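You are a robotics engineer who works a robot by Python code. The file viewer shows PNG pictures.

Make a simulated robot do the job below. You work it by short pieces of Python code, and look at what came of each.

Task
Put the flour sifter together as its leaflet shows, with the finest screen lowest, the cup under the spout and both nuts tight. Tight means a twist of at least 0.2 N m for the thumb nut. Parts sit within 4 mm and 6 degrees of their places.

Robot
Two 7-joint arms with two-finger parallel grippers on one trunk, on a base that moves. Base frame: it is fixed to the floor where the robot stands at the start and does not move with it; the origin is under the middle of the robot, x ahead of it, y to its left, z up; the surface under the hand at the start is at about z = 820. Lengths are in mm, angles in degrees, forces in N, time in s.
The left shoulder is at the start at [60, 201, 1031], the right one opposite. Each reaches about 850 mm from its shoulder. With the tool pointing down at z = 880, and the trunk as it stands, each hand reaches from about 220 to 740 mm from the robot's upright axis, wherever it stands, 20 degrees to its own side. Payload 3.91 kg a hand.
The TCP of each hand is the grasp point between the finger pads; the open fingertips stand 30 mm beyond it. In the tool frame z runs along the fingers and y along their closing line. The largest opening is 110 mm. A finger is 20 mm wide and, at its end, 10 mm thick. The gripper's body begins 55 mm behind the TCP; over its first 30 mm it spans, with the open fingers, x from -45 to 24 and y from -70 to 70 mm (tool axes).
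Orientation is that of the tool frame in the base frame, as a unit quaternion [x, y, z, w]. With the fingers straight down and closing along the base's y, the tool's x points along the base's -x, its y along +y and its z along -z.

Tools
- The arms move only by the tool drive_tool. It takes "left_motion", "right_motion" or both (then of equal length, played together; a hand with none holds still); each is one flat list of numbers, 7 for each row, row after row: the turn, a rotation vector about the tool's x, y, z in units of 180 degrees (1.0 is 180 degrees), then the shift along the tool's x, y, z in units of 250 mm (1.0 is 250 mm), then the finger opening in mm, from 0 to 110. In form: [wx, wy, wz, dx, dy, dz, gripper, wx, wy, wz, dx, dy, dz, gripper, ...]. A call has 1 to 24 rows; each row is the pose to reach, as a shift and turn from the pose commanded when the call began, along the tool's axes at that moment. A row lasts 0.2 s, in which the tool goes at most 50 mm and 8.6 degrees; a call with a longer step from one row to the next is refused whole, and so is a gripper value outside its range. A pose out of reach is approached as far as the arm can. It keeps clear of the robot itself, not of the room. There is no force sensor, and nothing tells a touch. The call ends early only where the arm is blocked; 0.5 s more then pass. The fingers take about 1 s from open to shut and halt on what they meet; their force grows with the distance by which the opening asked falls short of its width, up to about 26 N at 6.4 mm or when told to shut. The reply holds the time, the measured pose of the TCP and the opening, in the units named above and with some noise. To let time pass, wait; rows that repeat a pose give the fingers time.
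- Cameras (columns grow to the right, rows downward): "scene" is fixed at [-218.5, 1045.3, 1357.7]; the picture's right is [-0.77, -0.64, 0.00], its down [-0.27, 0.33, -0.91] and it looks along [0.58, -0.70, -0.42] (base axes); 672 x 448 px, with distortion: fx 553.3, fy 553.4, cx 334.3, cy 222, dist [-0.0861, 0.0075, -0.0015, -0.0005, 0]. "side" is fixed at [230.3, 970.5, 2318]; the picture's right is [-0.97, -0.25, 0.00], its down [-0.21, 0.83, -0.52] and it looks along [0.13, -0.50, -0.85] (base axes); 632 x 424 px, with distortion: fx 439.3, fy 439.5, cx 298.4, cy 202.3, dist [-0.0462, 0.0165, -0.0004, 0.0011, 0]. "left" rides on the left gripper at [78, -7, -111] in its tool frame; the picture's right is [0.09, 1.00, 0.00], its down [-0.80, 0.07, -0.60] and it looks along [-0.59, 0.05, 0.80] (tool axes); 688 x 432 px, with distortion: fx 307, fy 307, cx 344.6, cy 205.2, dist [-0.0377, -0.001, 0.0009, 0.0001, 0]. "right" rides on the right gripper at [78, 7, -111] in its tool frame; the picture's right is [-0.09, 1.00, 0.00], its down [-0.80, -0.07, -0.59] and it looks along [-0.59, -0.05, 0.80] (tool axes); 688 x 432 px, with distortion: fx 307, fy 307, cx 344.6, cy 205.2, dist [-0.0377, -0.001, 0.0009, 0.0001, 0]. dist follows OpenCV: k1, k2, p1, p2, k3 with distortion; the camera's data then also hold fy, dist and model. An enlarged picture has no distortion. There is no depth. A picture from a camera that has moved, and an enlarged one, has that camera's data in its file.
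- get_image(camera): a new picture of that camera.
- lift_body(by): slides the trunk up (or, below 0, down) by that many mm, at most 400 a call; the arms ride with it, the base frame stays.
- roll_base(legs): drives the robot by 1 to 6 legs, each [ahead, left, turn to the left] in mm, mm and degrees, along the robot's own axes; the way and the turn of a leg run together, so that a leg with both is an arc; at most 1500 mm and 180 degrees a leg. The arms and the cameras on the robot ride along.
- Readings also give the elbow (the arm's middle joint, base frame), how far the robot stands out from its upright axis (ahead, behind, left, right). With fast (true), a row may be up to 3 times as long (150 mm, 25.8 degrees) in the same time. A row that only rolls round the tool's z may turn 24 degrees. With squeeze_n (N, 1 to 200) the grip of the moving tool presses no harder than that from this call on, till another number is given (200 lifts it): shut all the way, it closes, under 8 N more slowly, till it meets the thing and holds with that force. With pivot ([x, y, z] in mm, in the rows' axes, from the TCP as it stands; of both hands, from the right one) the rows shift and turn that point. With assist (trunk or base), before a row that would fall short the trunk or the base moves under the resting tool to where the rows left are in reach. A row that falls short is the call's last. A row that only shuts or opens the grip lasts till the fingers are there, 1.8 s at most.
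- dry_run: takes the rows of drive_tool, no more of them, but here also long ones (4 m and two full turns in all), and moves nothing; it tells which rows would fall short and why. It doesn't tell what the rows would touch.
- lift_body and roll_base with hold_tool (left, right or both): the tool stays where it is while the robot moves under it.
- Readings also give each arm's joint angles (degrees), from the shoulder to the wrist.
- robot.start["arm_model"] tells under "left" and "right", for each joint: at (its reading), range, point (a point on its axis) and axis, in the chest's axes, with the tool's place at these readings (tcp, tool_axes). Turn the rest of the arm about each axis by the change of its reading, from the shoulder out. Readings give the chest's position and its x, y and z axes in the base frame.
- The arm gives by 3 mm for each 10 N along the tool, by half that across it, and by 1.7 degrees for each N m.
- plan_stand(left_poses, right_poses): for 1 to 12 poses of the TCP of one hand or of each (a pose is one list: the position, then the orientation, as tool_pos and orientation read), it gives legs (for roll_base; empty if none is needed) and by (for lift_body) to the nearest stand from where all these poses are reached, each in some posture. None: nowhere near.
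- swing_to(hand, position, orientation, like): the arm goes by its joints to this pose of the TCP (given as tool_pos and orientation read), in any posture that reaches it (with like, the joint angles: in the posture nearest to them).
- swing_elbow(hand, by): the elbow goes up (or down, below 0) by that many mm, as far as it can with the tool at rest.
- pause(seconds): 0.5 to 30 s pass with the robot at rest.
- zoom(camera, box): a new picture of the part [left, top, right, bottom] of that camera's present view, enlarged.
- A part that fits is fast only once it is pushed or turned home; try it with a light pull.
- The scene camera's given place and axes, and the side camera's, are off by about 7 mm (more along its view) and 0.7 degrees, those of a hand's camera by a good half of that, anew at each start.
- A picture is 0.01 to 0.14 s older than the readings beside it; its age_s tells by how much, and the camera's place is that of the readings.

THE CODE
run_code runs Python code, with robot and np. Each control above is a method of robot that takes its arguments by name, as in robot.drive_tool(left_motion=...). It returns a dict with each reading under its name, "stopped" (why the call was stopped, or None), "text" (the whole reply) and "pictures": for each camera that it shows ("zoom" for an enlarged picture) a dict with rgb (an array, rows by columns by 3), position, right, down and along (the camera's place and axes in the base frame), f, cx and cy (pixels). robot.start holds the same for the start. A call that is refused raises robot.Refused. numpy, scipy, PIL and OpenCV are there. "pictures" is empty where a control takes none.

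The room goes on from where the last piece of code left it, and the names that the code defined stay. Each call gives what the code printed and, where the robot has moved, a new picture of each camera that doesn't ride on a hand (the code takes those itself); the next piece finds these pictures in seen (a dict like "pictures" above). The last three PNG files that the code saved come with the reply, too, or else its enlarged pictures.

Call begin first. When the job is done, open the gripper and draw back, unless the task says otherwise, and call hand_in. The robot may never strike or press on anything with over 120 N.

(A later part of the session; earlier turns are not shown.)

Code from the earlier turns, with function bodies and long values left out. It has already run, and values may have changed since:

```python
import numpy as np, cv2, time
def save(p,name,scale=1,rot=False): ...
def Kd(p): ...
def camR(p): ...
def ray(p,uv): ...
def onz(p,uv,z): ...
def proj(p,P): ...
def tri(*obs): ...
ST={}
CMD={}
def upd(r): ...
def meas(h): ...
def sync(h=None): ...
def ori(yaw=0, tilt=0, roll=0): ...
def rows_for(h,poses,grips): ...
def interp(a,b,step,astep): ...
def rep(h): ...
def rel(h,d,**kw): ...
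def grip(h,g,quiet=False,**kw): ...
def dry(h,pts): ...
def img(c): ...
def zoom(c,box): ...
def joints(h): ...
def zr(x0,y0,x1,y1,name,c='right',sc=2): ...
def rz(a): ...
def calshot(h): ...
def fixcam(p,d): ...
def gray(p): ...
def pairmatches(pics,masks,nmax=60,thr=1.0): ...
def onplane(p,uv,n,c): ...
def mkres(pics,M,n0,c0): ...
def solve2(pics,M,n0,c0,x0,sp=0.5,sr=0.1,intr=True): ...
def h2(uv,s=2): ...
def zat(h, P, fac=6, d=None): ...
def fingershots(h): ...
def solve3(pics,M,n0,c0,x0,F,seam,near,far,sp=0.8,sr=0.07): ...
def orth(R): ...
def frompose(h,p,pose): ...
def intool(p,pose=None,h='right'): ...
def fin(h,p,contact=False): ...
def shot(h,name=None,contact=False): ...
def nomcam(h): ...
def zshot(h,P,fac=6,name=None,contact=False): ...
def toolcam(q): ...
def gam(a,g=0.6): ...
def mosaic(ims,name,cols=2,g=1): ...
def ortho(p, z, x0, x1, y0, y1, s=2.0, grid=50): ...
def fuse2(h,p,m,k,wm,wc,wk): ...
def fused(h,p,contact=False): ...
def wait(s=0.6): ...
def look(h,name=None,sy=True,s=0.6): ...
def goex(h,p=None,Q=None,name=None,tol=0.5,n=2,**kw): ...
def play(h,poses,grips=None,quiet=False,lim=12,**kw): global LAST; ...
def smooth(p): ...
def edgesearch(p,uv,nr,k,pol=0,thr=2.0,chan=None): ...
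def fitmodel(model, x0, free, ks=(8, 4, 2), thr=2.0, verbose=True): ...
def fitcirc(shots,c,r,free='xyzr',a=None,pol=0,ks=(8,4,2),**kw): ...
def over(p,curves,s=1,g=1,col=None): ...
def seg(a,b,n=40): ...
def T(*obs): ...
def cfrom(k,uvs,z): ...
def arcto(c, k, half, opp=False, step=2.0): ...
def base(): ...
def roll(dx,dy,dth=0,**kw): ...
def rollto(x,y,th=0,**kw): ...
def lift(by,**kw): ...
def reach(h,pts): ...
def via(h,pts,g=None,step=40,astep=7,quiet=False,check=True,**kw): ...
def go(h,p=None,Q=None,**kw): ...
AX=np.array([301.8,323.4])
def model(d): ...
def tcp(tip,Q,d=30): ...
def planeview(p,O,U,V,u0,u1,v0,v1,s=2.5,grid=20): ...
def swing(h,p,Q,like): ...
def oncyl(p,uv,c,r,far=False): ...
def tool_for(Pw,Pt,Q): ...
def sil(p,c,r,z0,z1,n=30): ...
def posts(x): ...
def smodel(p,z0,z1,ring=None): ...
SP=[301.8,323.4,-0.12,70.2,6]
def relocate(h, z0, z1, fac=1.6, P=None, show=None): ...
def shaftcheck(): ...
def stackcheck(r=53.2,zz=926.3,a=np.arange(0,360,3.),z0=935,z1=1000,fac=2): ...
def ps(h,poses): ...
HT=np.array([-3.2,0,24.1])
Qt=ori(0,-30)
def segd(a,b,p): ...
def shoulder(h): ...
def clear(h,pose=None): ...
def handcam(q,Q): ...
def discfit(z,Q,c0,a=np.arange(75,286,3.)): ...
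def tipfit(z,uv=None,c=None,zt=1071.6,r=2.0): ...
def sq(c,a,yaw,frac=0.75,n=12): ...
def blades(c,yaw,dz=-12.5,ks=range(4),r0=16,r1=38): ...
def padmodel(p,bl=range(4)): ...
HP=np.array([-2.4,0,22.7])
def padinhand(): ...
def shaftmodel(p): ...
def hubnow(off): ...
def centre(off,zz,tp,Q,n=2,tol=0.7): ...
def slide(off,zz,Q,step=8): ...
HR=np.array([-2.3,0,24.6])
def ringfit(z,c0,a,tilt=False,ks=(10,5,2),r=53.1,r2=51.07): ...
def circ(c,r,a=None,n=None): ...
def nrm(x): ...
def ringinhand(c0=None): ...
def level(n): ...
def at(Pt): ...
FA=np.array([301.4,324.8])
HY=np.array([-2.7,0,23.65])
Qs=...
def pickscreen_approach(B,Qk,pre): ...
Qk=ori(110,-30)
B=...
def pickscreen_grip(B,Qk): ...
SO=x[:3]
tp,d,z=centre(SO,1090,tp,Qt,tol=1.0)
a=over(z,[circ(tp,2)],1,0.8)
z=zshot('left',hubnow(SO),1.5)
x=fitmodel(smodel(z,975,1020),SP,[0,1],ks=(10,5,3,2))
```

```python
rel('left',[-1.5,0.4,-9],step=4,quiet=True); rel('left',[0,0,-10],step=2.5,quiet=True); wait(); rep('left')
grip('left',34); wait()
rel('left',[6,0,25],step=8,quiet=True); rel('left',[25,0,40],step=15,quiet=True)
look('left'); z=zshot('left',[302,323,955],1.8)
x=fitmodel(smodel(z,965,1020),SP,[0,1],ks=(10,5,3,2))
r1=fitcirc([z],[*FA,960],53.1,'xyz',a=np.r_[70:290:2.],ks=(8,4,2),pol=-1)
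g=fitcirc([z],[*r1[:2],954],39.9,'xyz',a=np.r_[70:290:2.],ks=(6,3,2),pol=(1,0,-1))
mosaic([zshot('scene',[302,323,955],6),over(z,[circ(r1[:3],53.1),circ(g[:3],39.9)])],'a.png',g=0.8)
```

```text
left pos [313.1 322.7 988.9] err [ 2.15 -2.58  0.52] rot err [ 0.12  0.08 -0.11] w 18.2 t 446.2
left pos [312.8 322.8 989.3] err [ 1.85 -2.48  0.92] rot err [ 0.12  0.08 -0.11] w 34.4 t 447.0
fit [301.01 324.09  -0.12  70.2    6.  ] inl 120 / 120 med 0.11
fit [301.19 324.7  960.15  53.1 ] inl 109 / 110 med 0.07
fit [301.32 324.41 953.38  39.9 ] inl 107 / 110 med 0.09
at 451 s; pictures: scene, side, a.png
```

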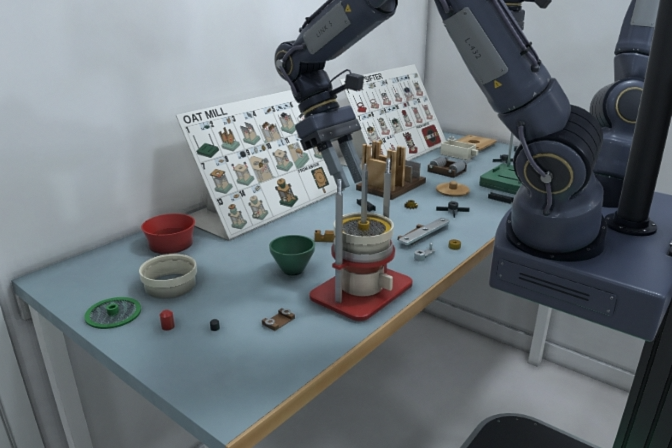

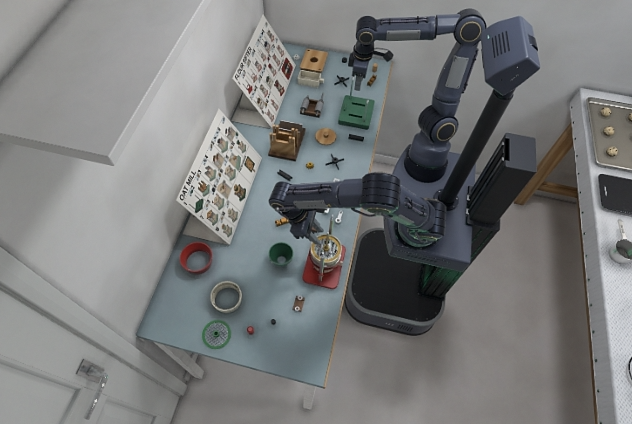

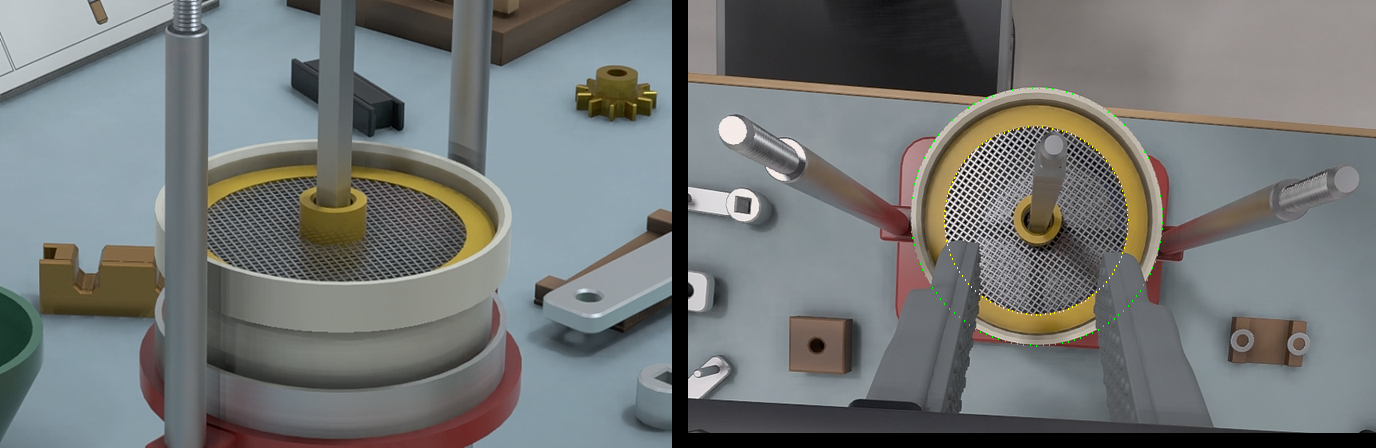

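```python
go('right',[300,-430,1250],ori(0,0),quiet=True)
PA=np.array([362,-139,842.4]); Qk=ori(33.3,-30)
via('left',[([390,323,1140],Qt),([420,150,1140],ori(15,-30)),([400,-60,1080],Qk),(tool_for(PA+[0,0,50],HP,Qk),Qk)],g=44,quiet=True)
look('left'); clear('left'); z=zshot('left',PA,3.5)
save(over(z,[m[1] for m in padmodel(z)([*PA,33.3,5.22,12.5])],1,0.5),'a.png')
```

```text
left arm clearance to posts 151 elbow [ 292.8  116.2 1274.2]
Traceback (most recent call last):
  File "code90", line 6, in <module>
    save(over(z,[m[1] for m in padmodel(z)([*PA,33.3,5.22,12.5])],1,0.5),'a.png')
                               ~~~~~~~~~~~^^^^^^^^^^^^^^^^^^^^^^
  File "code68", line 18, in <lambda>
    return lambda x:[(p,s,0) for s in sq(x[:3],x[4],x[3])]+[(p,circ(x[:3]-[0,0,0.8],x[5]),0)]+[(p,s,0) for s in blades(x[:3],x[3],ks=bl)]
                                                                    ~~~~~^~~~~~~~~~
TypeError: unsupported operand type(s) for -: 'list' and 'list'
at 458 s; pictures: scene, side, 828_zoom.png
```

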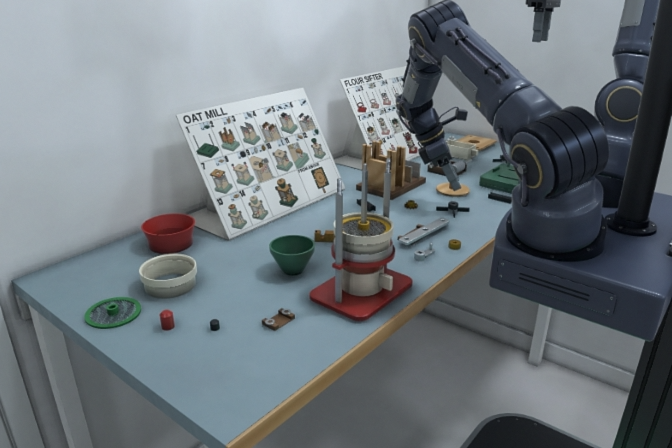

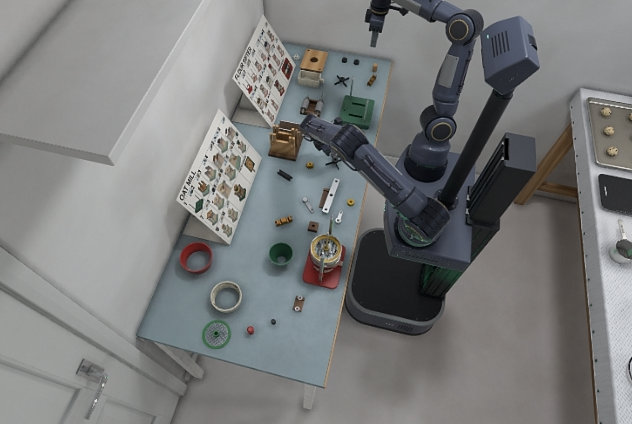

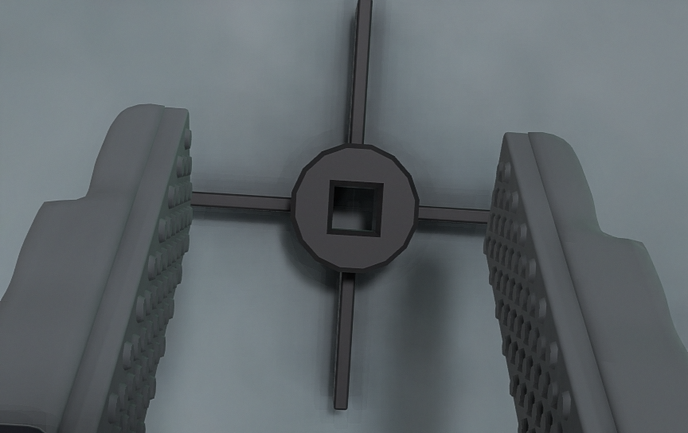

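```python
def pickpaddle(z,uv,yaw):
    x=fitmodel(padmodel(z,[0,2]),np.r_[onz(z,uv,842.4),yaw,5.22,12.5],[0,1,3],ks=(6,3,2),thr=1)
    Qk=ori(x[3],-30)
    go('left',tool_for(x[:3]+[0,0,12],HP,Qk),Qk,step=12,g=38,quiet=True); look('left'); z2=zshot('left',x[:3],3.5)
    x=fitmodel(padmodel(z2,[0,2]),x,[0,1,3],ks=(12,6,3,2),thr=1); Qk=ori(x[3],-30)
    dd=tool_for(x[:3],HP,Qk)-CMD['left'][0]; print(dd); assert np.linalg.norm(dd[:2])<4
    go('left',tool_for(x[:3],HP,Qk),Qk,step=4,quiet=True); wait(); grip('left',0); wait()
    rel('left',[0,0,25],step=6,quiet=True); look('left')
    xp,hc=padinhand(); print('width',ST['left_width'])
    return xp,over(hc,[m[1] for m in padmodel(hc)(xp)],1,0.5)
xp,a=pickpaddle(z,(355,208),34); PO=xp[:3]
via('left',[(CMD['left'][0]+[0,0,130],None),([420,150,1160],ori(15,-30)),(np.array([*AX,1120])-PO+[50,0,10],Qt),(np.array([301,324.3,1102])-PO,Qt)],step=30,quiet=True)
look('left'); z=zshot('left',hubnow(PO),6)
mosaic([a,over(z,[circ([301,324.3,1071.6],2)],1,0.6)],'a.png')
```

```text
fit [ 358.8  -137.87  842.4    33.87    5.22   12.5 ] inl 187 / 228 med 0.18
fit [ 359.43 -138.77  842.4    33.91    5.22   12.5 ] inl 178 / 228 med 0.19
[  0.03  -0.9  -11.9 ]
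left pos [ 368.3 -132.7  862.3] err [ 1.17  0.9  -0.96] rot err [ 0.06  0.18 -0.23] w 23.7 t 461.7
fit [-10.38  -0.03 -20.86   0.15   5.22  12.5 ] inl 152 / 198 med 0.30
width 24.1
at 471 s; pictures: scene, side, a.png
```

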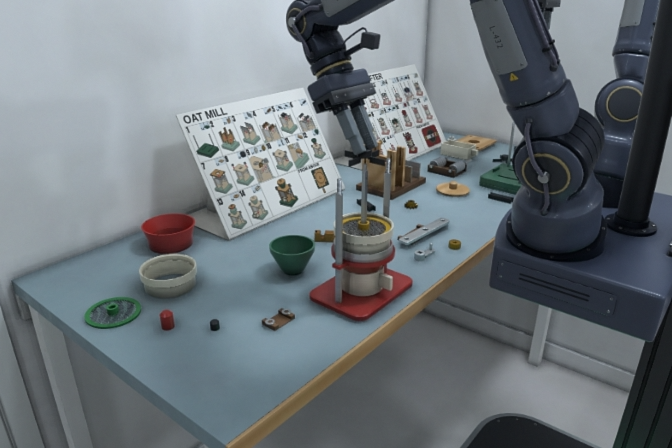

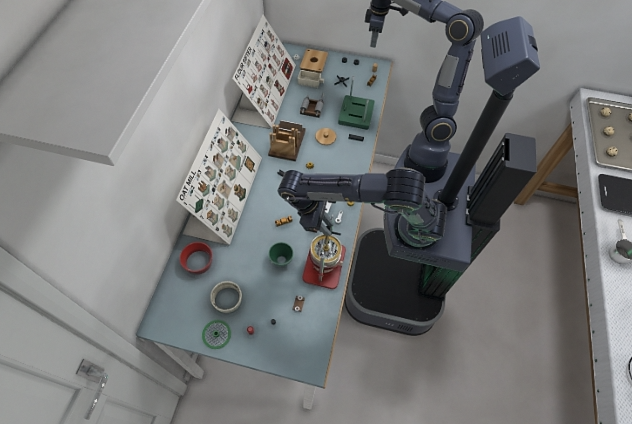

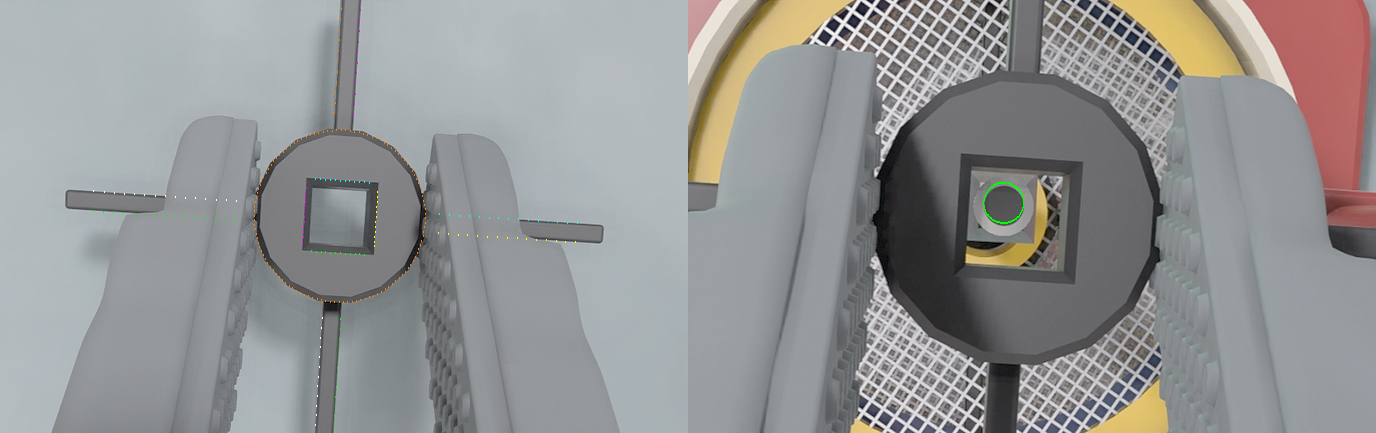

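```python
def threadpaddle(z,uv,Qn,zstop):
    tp=tipfit(z,uv)
    tp,d,z=centre(PO,1090,tp,Qn)
    assert np.linalg.norm(d)<1.0
    rel('left',[d[0]*.5,d[1]*.5,-14],step=3,quiet=True); look('left'); z=zshot('left',hubnow(PO),6); tp=tipfit(z,c=tp); d=tp-hubnow(PO); print(d)
    a=over(z,[circ(tp,2)],1,0.6); assert np.linalg.norm(d[:2])<1.0
    z0=CMD['left'][0][2]; rel('left',[0,0,-25],step=3,quiet=True); look('left'); print(hubnow(PO)); assert CMD['left'][0][2]<z0-22
    slide(PO,zstop,Qn)
    return a
Qn=ori(0.3,-30)
a=threadpaddle(z,(315,204),Qn,992)
z=zshot('left',hubnow(PO),1.5); x=fitmodel(smodel(z,975,1020),SP,[0,1],ks=(10,5,3,2)); print('hub-stand',hubnow(PO)[:2]-x[:2])
mosaic([a,gam(zshot('scene',[302,323,970],6)['rgb'],0.7)],'a.png')
```

```text
fit [ 301.35  324.35 1071.6     2.  ] inl 120 / 120 med 0.04
fit [ 301.62  325.58 1071.6     2.  ] inl 112 / 120 med 0.07
tip-hub [0.45 0.65] hub z 1090.5973881157477
fit [ 300.78  326.   1071.6     2.  ] inl 107 / 120 med 0.08
tip-hub [ 0.92 -0.54] hub z 1089.6915152013216
fit [ 301.63  325.58 1071.6     2.  ] inl 108 / 120 med 0.12
tip-hub [0.19 1.27] hub z 1089.920263809576
Traceback (most recent call last):
  File "code92", line 12, in <module>
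    a=threadpaddle(z,(315,204),Qn,992)
  File "code92", line 5, in threadpaddle
    assert np.linalg.norm(d)<1.0
           ^^^^^^^^^^^^^^^^^^^^^
AssertionError
at 475 s; pictures: scene, side, 853_zoom.png, 857_zoom.png, 861_zoom.png
```

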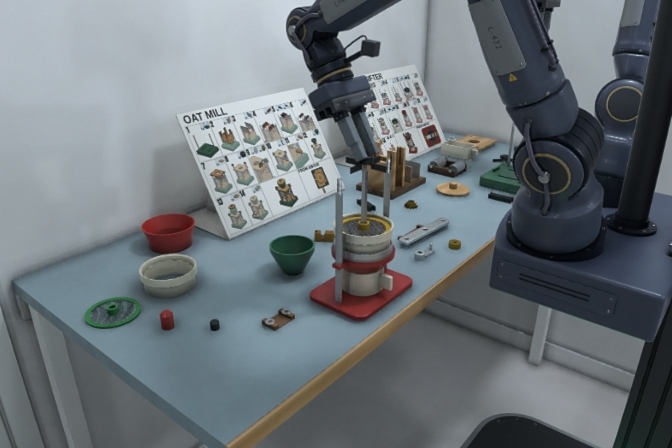

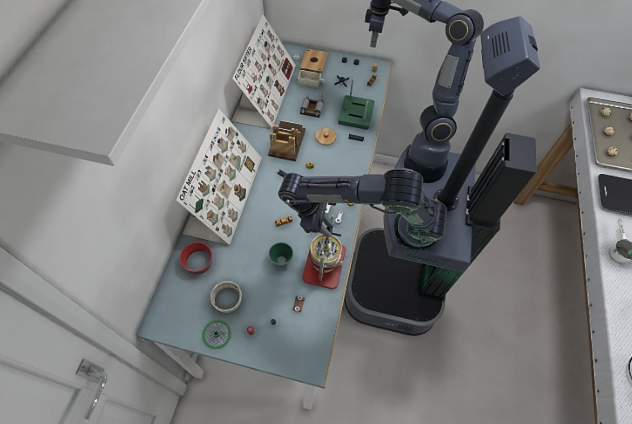

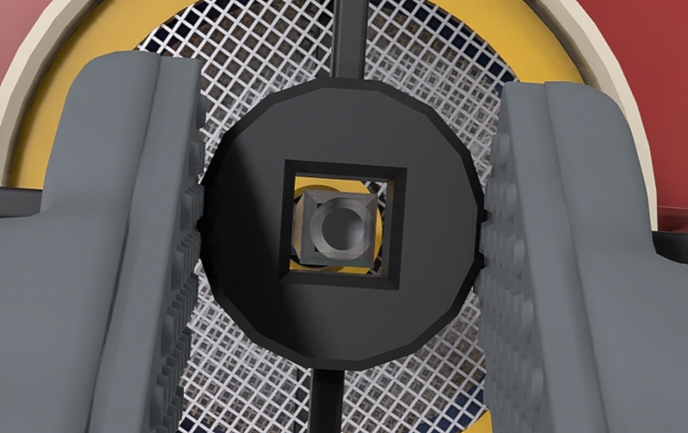

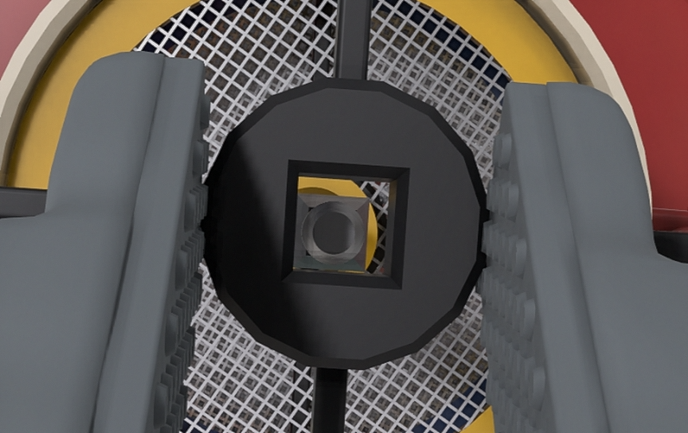

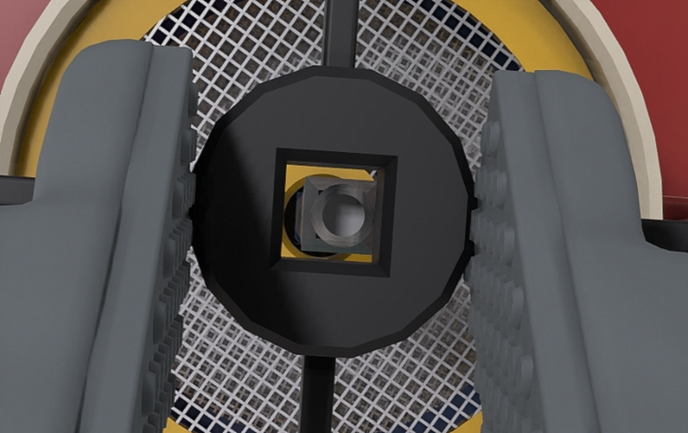

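```python
def threadpaddle(z,uv,Qn,zstop,off=None):
    off=PO if off is None else off
    tp=tipfit(z,uv)
    tp,d,z=centre(off,1090,tp,Qn,n=1,tol=1.4)
    assert np.linalg.norm(d)<1.9
    rel('left',[d[0]*.5,d[1]*.5,-14],step=3,quiet=True); look('left'); z=zshot('left',hubnow(off),6); tp=tipfit(z,c=tp); d=tp-hubnow(off); print(d)
    a=over(z,[circ(tp,2)],1,0.6); assert np.linalg.norm(d[:2])<1.7 and d[2]>-8
    z0=CMD['left'][0][2]; rel('left',[d[0]*.5,d[1]*.5,-10],step=2.5,quiet=True); rel('left',[0,0,-15],step=3,quiet=True); look('left'); print(hubnow(off)); assert CMD['left'][0][2]<z0-22
    slide(off,zstop,Qn)
    return a
look('left'); z=zshot('left',hubnow(PO),6)
a=threadpaddle(z,tuple(proj(z,[301.4,325.5,1071.6])),Qn,992)
z=zshot('left',hubnow(PO),1.5); x=fitmodel(smodel(z,975,1020),SP,[0,1],ks=(10,5,3,2)); print('hub-stand',hubnow(PO)[:2]-x[:2])
mosaic([a,gam(zshot('scene',[302,323,970],6)['rgb'],0.7)],'a.png')
```

```text
fit [ 301.64  325.58 1071.6     2.  ] inl 110 / 120 med 0.12
fit [ 300.85  325.7  1071.6     2.  ] inl 30 / 120 med 0.68
tip-hub [-0.24  0.66] hub z 1090.6019145551613
fit [ 301.33  324.65 1071.6     2.  ] inl 120 / 120 med 0.17
[ 0.44 -0.48 -3.36]
[ 300.55  325.2  1051.01]
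hub [302.1  323.93 991.15]
fit [302.14 323.23  -0.12  70.2    6.  ] inl 119 / 120 med 0.14
hub-stand [-0.05  0.7 ]
at 484 s; pictures: scene, side, a.png
```

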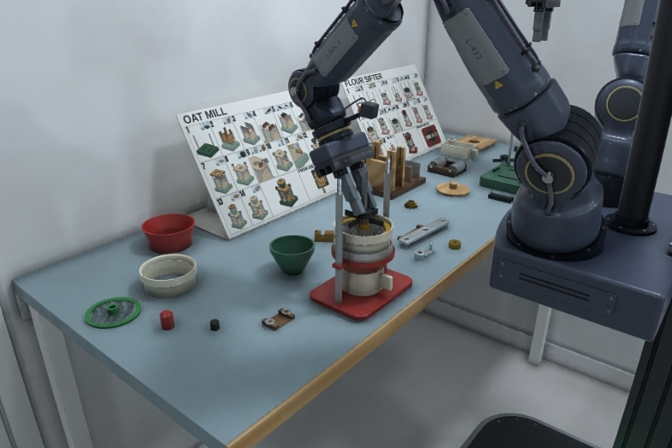

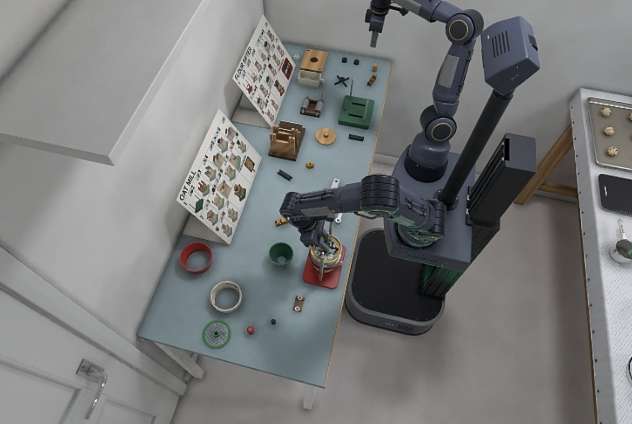

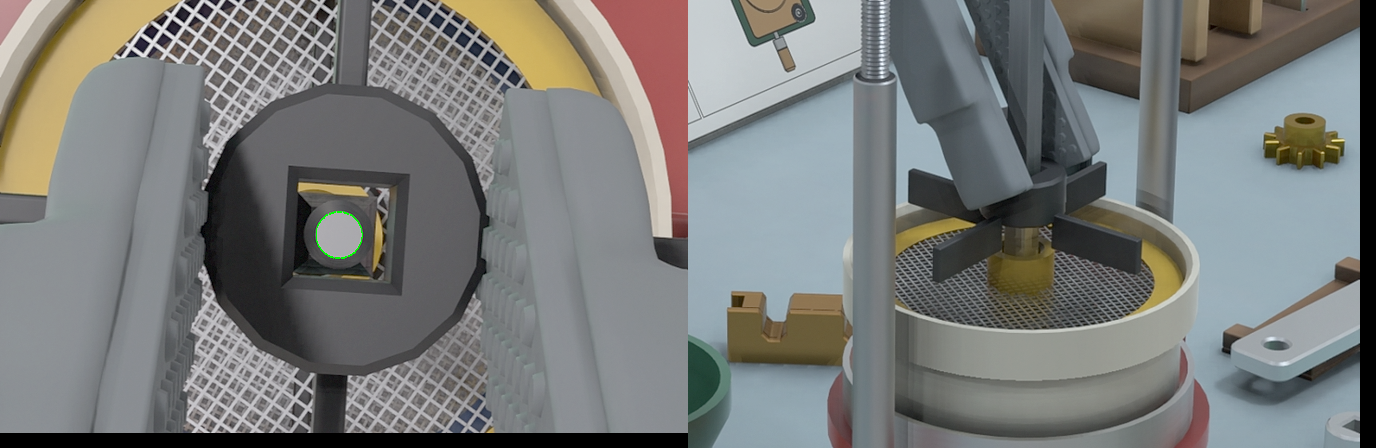

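```python
def seatpaddle(zseat):
    dz=zseat+1.5-hubnow(PO)[2]
    rel('left',[0,0,dz+5],step=2.5,quiet=True); wait(); rep('left')
    if meas('left')[0][2]-CMD['left'][0][2]<3: rel('left',[0,0,-5],step=2,quiet=True); wait(); rep('left')
    grip('left',38,quiet=True); wait()
    rel('left',[6,0,25],step=8,quiet=True); rel('left',[25,0,35],step=15,quiet=True)
    look('left'); z=zshot('left',[302,323,zseat],2.5); zs=zshot('scene',[302,323,zseat-10],6)
    mosaic([over(zs,[circ([301.8,323.8,zseat],12.5),circ([301.8,323.8,zseat-13],12.5,np.arange(50,210,8.))]),z],'a.png',g=0.7)
seatpaddle(976.6)
```

```text
left pos [ 313.9  323.5 1004.2] err [ 1.4  -0.5   0.25] rot err [-0.03  0.2  -0.16] w 24.1 t 486.1
left pos [ 313.6  323.8 1000.3] err [ 1.1  -0.2   1.35] rot err [-0.03  0.2  -0.16] w 24.1 t 487.6
at 492 s; pictures: scene, side, a.png
```

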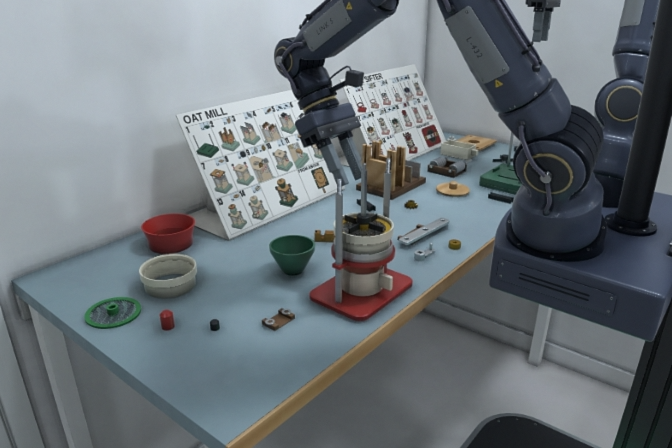

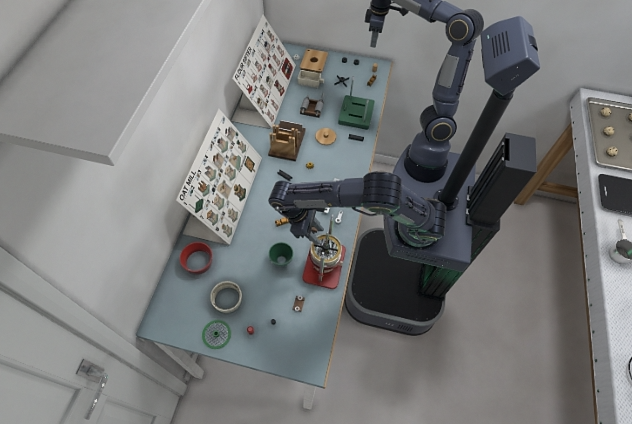

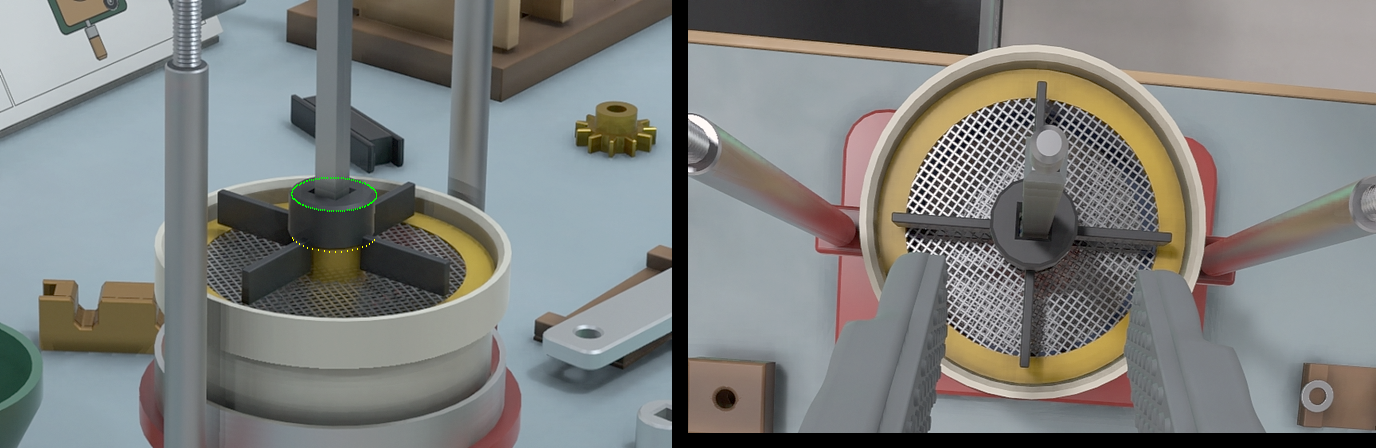

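```python
via('left',[(CMD['left'][0]+[20,0,120],None),([380,330,1190],ori(0,0))],quiet=True)
rollto(0,240)
RB=np.array([602,539.4,860.2]); Qk=ori(-60,-30)
def pinchpt(c,Q,r=51.4): return np.array(c[:3])-Q.apply([0,r,0])
via('left',[([520,540,1120],ori(-30,-15)),(tool_for(pinchpt(RB,Qk)+[0,0,30],HR,Qk),Qk)],g=18,quiet=True)
look('left'); clear('left'); clear('left',(tool_for(pinchpt(RB,Qk),HR,Qk),Qk)); joints('left')
z=zshot('left',pinchpt(RB,Qk,15),1.7); x,m=ringfit(z,RB,np.r_[70:240:3.]-60)
save(over(z,[k[1] for k in m(x)],1,0.9),'a.png')
```

```text
base [4.2, 239.1, -0.4] trunk [-574.0, 16.0] out [475.0, 287.0, 379.0, 520.0]
left arm clearance to posts 111 elbow [ 370.2  483.7 1272.6]
left arm clearance to posts 101 elbow [ 377.96  484.5  1254.53]
left [-1.0, 63.6, -0.1, 64.6, -45.6, 78.0, -35.3] elbow [370.2, 483.7, 1272.6] chest [7.2, 239.7, 1129.7]
fit [601.54 539.75 860.53   0.     0.  ] inl 57 / 57 med 0.09
at 500 s; pictures: scene, side, a.png
```

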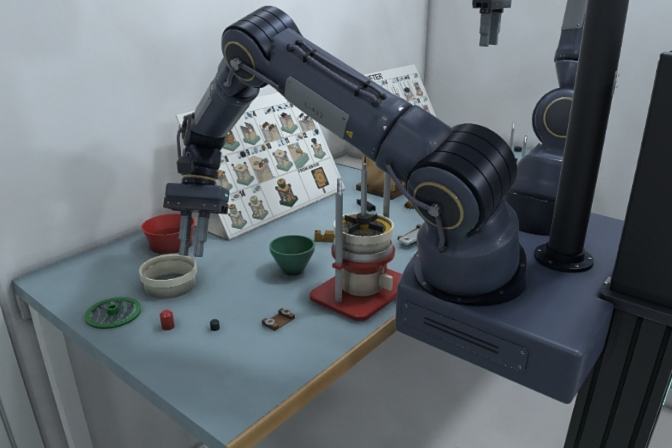

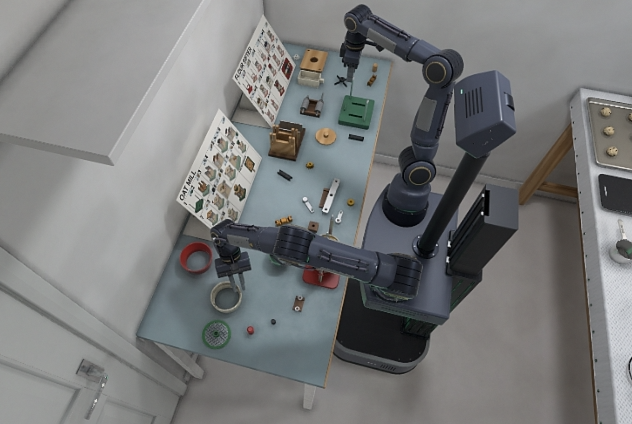

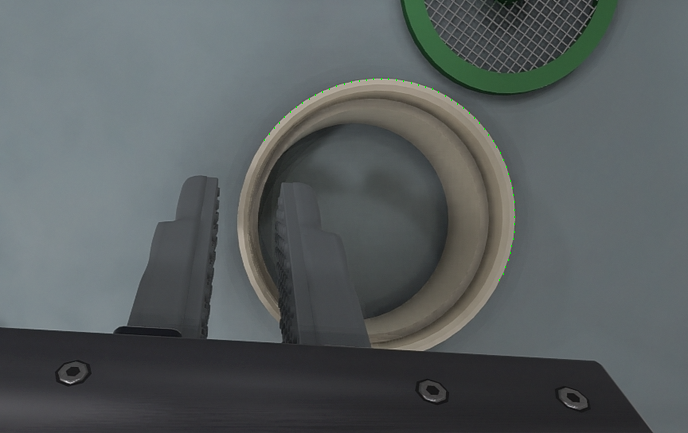

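```python
go('left',tool_for(pinchpt(x,Qk)+[0,0,10],HR,Qk),Qk,step=10,quiet=True); look('left')
z=zshot('left',pinchpt(RB,Qk,15),1.7); x,m=ringfit(z,x[:3],np.r_[70:240:3.]-60)
go('left',tool_for(pinchpt(x,Qk)+[0,0,-0.2],HR,Qk),Qk,step=4,quiet=True); wait(); grip('left',0); wait()
rel('left',[0,0,20],step=4,quiet=True); look('left')
xr,hc,m=ringinhand(); a=over(hc,[k[1] for k in m(xr)])
n=nrm(xr+[0,0,0,0,0.5,]); RBt=Qt.inv().apply(xr[:3]-40.2*n); Qr=rz(45)*level(n)*Qt
FA=np.array([301.7,324.1])
via('left',[(CMD['left'][0]+[0,0,120],None),(tool_for([450,440,1105],RBt,Qt),Qt),(tool_for([340,340,1105],RBt,Qr),Qr),(tool_for([*FA,1100],RBt,Qr),Qr)],step=25,quiet=True)
look('left'); print(at(RBt)); joints('left')
go('left',tool_for([*FA,1000],RBt,Qr),Qr,step=12,quiet=True); look('left'); print(at(RBt))
xr2,hc,m=ringinhand(xr)
z=zshot('left',[*FA,960],2)
mosaic([a,over(z,[circ([*FA,960],53.1),circ([*FA,953.6],39.9)])],'a.png',g=0.8)
```

```text
fit [601.56 539.01 860.12   0.     0.  ] inl 57 / 57 med 0.07
left pos [562.2 504.5 883.4] err [0.   0.12 1.03] rot err [-0.22  0.48  0.37] w 2.2 t 503.8
fit [ -9.64  40.62 -13.05  -1.31  -1.09] inl 56 / 144 med 0.40
[ 301.33  324.76 1098.81]
left [-22.7, 16.9, -3.7, 103.8, 11.1, 78.6, 63.6] elbow [157.9, 517.3, 1448.3] chest [7.2, 240.1, 1131.6]
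[301.83 323.38 999.69]
fit [ -7.85  39.7  -13.03   0.07  -1.25] inl 68 / 144 med 0.47
at 515 s; pictures: scene, side, a.png
```

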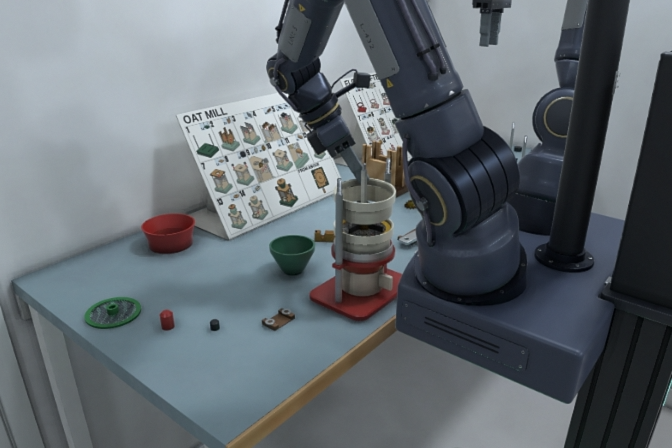

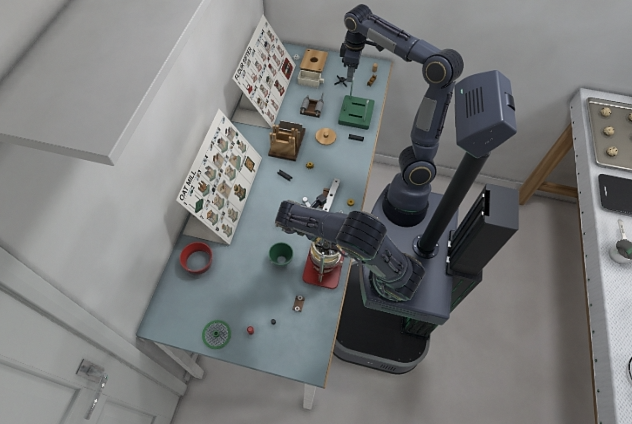

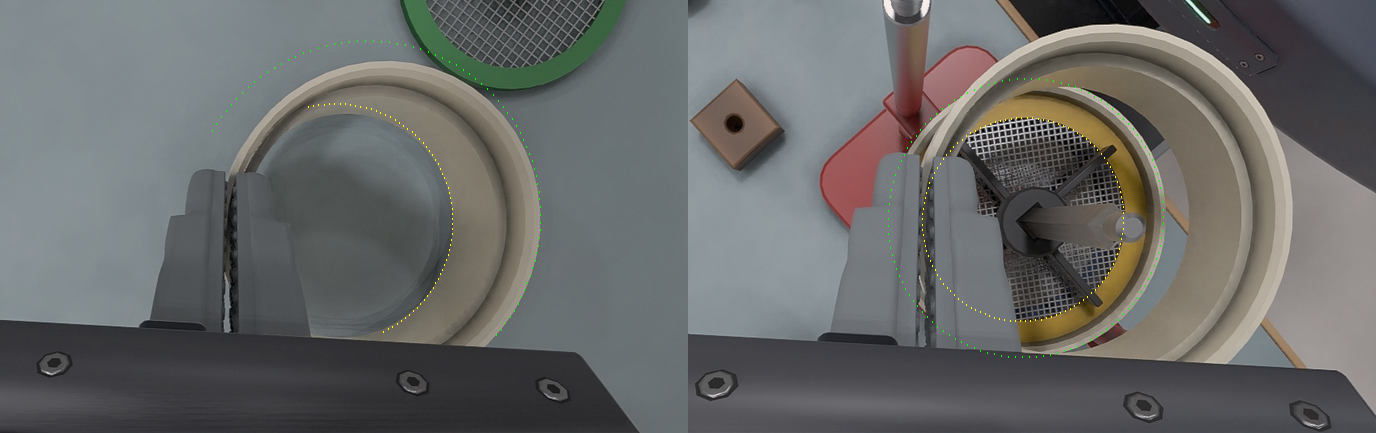

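```python
def ringinhand(c0=None,uvs=None):
    t,Q=CMD['left']; z=zshot('left',t+Q.apply(HR+[0,35,0]),1.7); hc=handcam(z,Qt)
    a=np.r_[55:245:2.5]
    x0=np.r_[Qt.apply(HR)+[0,50.7,-0.5],0.1,0.8] if c0 is None else np.array(c0,float)
    def m(x):
        n=nrm(x);return [(hc,circ(x[:3],53.1,a,n),-1),(hc,circ(x[:3]-40.2*n,45.0,np.r_[30:200:2.5],n),0)]
    def m1(x): return m(x)[:1]
    x=fitmodel(m1,x0,[0,1],ks=(22,10,4),verbose=False)
    x=fitmodel(m,x,range(5),ks=(4,3,2))
    return x,hc,m
xr2,hc,m=ringinhand()
n=nrm(xr2); RBt=Qt.inv().apply(xr2[:3]-40.2*n); print('ring bottom',at(RBt),'top',at(Qt.inv().apply(xr2[:3])))
x=fitcirc([z],[*FA,953.6],39.9,'xyz',a=np.r_[30:250:2.],ks=(5,3,2),pol=(1,0,-1))
mosaic([over(hc,[k[1] for k in m(xr2)]),zshot('scene',[302,323,1010],4)],'a.png',g=0.8)
```

```text
fit [ -7.77  50.84 -25.05  -0.15   3.55] inl 137 / 144 med 0.17
ring bottom [297.3  329.06 987.67] top [ 295.72  331.51 1027.76]
fit [301.25 324.61 953.23  39.9 ] inl 90 / 110 med 0.09
at 515 s; pictures: a.png
```

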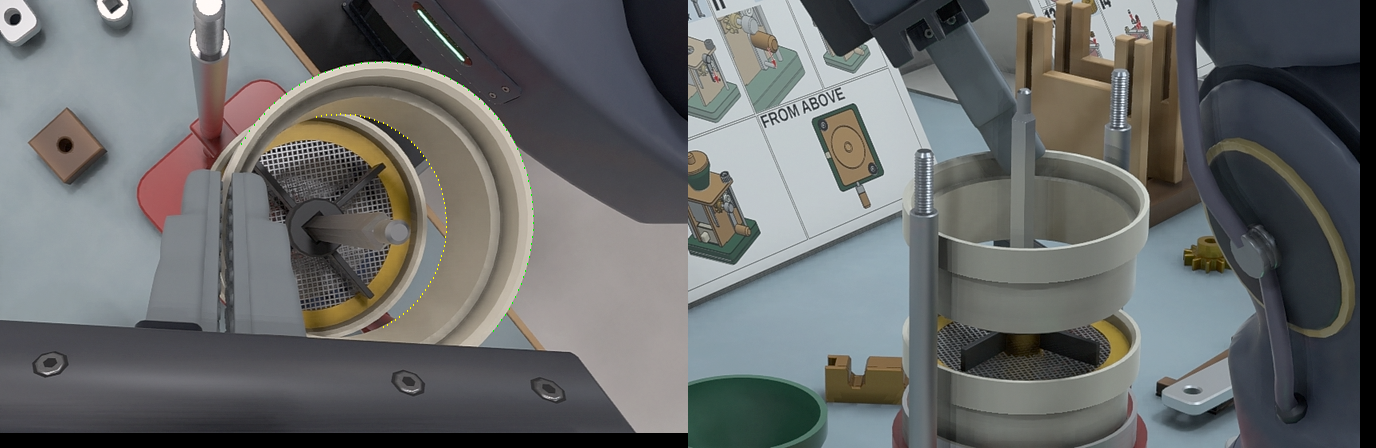

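```python
Qr=rz(45)*level(n)*Qt
go('left',tool_for([x[0],x[1],985],RBt,Qr),Qr,step=4,astep=2,quiet=True); look('left'); print(at(RBt))
xr2,hc,m=ringinhand(xr2); n=nrm(xr2); RBt=Qt.inv().apply(xr2[:3]-40.2*n); Qr=rz(45)*level(n)*Qt
z=zshot('left',[*FA,960],2); g=fitcirc([z],x[:3],39.9,'xyz',a=np.r_[30:250:2.],ks=(6,3,2),pol=(1,0,-1))
f=fitcirc([z],g[:3]+[0,0,6.6],53.1,'xyz',a=np.r_[75:195:2.],ks=(3,2),pol=-1)
go('left',tool_for([g[0],g[1]+0.2,g[2]+10],RBt,Qr),Qr,step=6,quiet=True); look('left')
z2=zshot('left',[*FA,960],2); g2=fitcirc([z2],g[:3],39.9,'xyz',a=np.r_[30:250:2.],ks=(6,3,2),pol=(1,0,-1)); d=g2[:3]-at(RBt); print('screen - ring',d)
mosaic([over(z2,[circ(g2[:3],39.9)]),zshot('scene',[302,323,975],6)],'a.png',g=0.8)
```

```text
[301.43 323.2  983.95]
fit [ -7.73  50.7  -25.    -0.     3.5 ] inl 131 / 144 med 0.18
fit [302.28 323.96 952.86  39.9 ] inl 89 / 110 med 0.09
fit [301.89 324.35 959.1   53.1 ] inl 40 / 60 med 0.12
fit [302.18 324.16 954.07  39.9 ] inl 92 / 110 med 0.13
screen - ring [ -0.61  -0.3  -10.34]
at 519 s; pictures: scene, side, a.png
```

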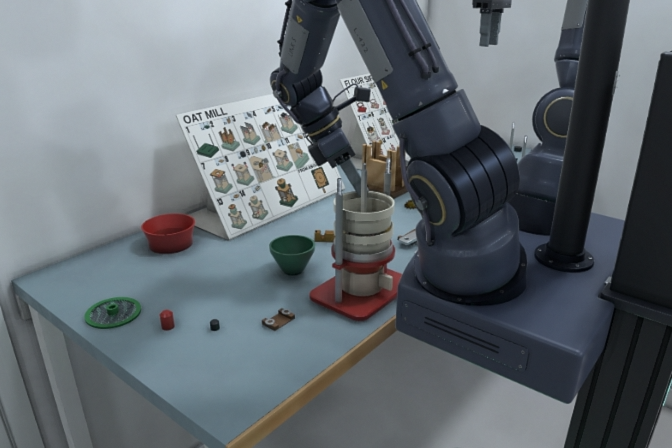

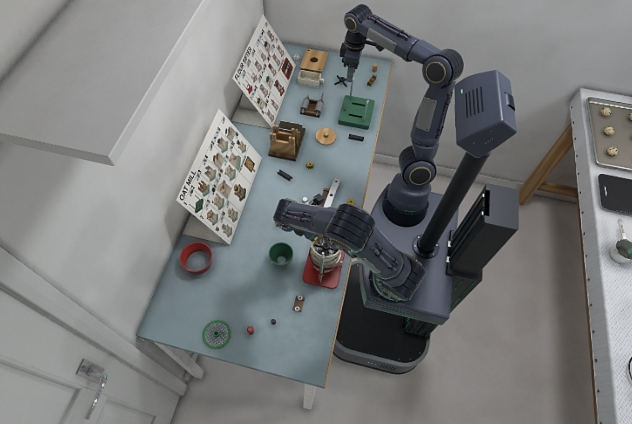

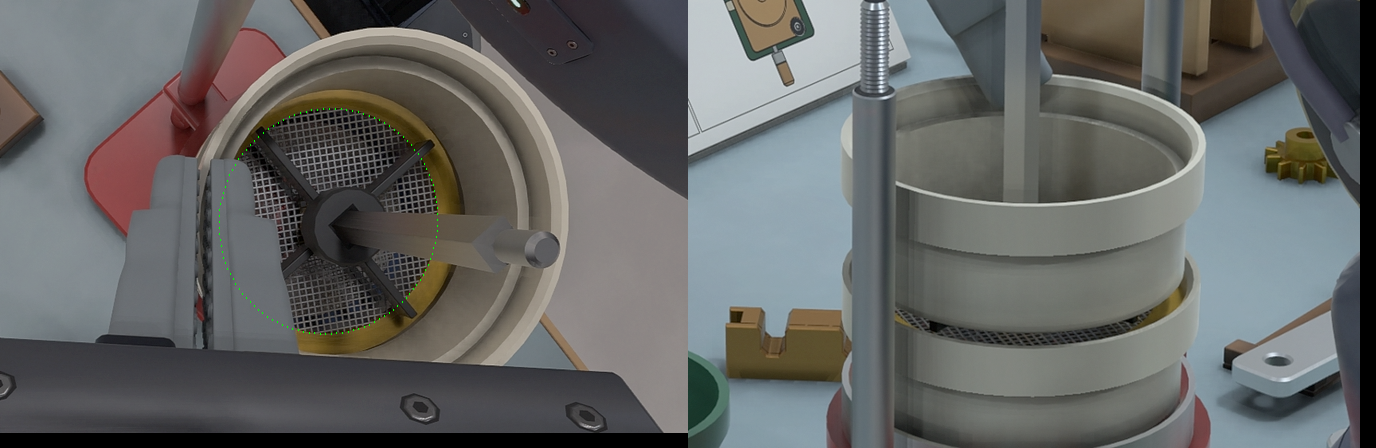

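```python
rel('left',[-0.3,-0.1,-9.5],step=2,quiet=True); wait(); rep('left')
s1=zshot('scene',[302,323,975],6)
grip('left',14,quiet=True); wait()
rel('left',[3,0,22],step=6,quiet=True); rel('left',[15,5,45],step=15,quiet=True)
via('left',[([370,323,1120],Qt),([335,323.5,1075],Qt)],g=40,quiet=True)
look('left'); z=zshot('left',[302,323,990],1.8)
x=fitmodel(smodel(z,1000,1030),SP,[0,1],ks=(10,5,3,2))
r1=fitcirc([z],[*FA,994],53.1,'xyz',a=np.r_[70:290:2.],ks=(8,4,2),pol=-1)
zs=zshot('scene',[302,323,975],6)
mosaic([s1,over(zs,[circ([*FA,994],53.1)]),over(z,[circ(r1[:3],53.1)])],'a.png',g=0.8)
```

```text
left pos [ 345.1  293.8 1017.7] err [0.45 0.75 0.57] rot err [-0.06  0.01 -0.12] w 1.9 t 520.4
fit [300.61 324.11  -0.12  70.2    6.  ] inl 120 / 120 med 0.08
fit [300.87 324.71 993.88  53.1 ] inl 110 / 110 med 0.10
at 527 s; pictures: scene, side, a.png
```

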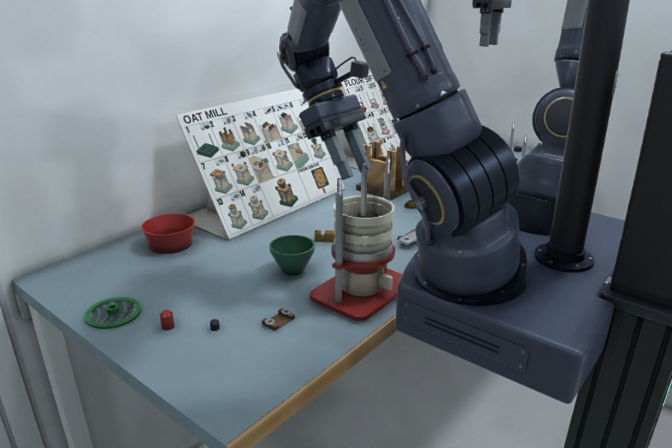

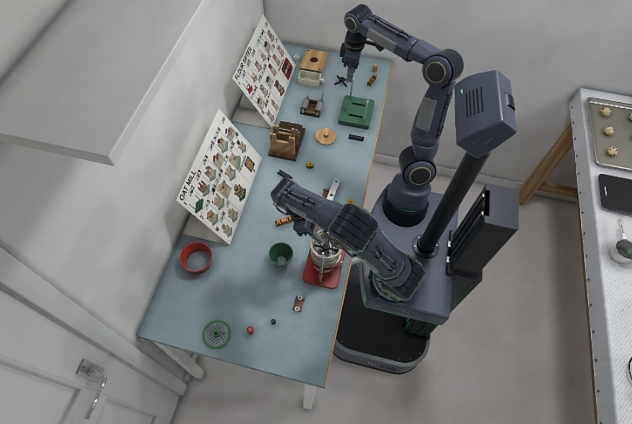

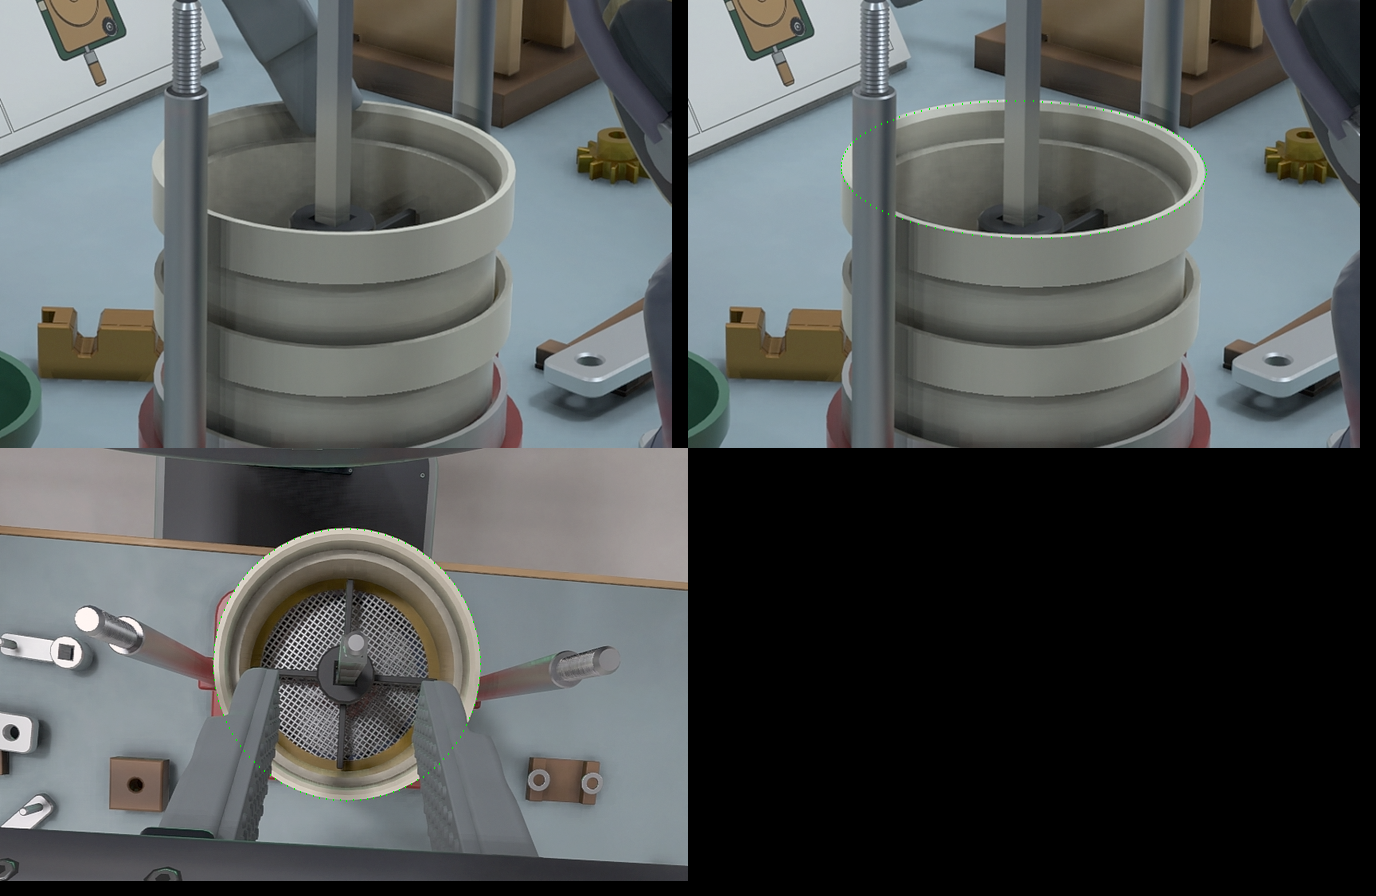

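```python
def pickscreen_approach(B,Qk,pre):
    via('left',pre+[(tool_for(B+[0,0,35],HT,Qk),Qk)],g=36,quiet=True); look('left')
    ar=np.arange(-85,86,2.5)+180+np.degrees(np.arctan2(*(-Qk.apply([0,0,1]))[1::-1]))
    z=zshot('left',B,2); d=fitcirc([z],B-[0,0,10],48.4,'xy',a=ar,ks=(16,8,4));d=fitcirc([z],d[:3],48.4,'xyz',a=ar,ks=(4,2)); B=d[:3]+[0,0,10]
    if clear('left',(tool_for(B,HT,Qk),Qk))<25: raise RuntimeError('arm near posts')
    print(tool_for(B,HT,Qk)-CMD['left'][0])
    save(over(z,[circ(d[:3],48.4),circ(B,10)],1,0.8),'a.png'); return B
Qk=ori(-80,-30)
B=pickscreen_approach(np.array([599.3,664.5,834]),Qk,[([380,330,1150],Qt),([480,520,1130],ori(-40,-25)),([590,640,1000],Qk)])
```

```text
fit [598.86 665.54 824.    48.4 ] inl 69 / 69 med 0.17
fit [598.84 665.7  823.44  48.4 ] inl 69 / 69 med 0.09
left arm clearance to posts 113 elbow [ 369.59  556.6  1226.39]
[ -3.65  -0.3  -33.92]
at 532 s; pictures: scene, side, a.png
```

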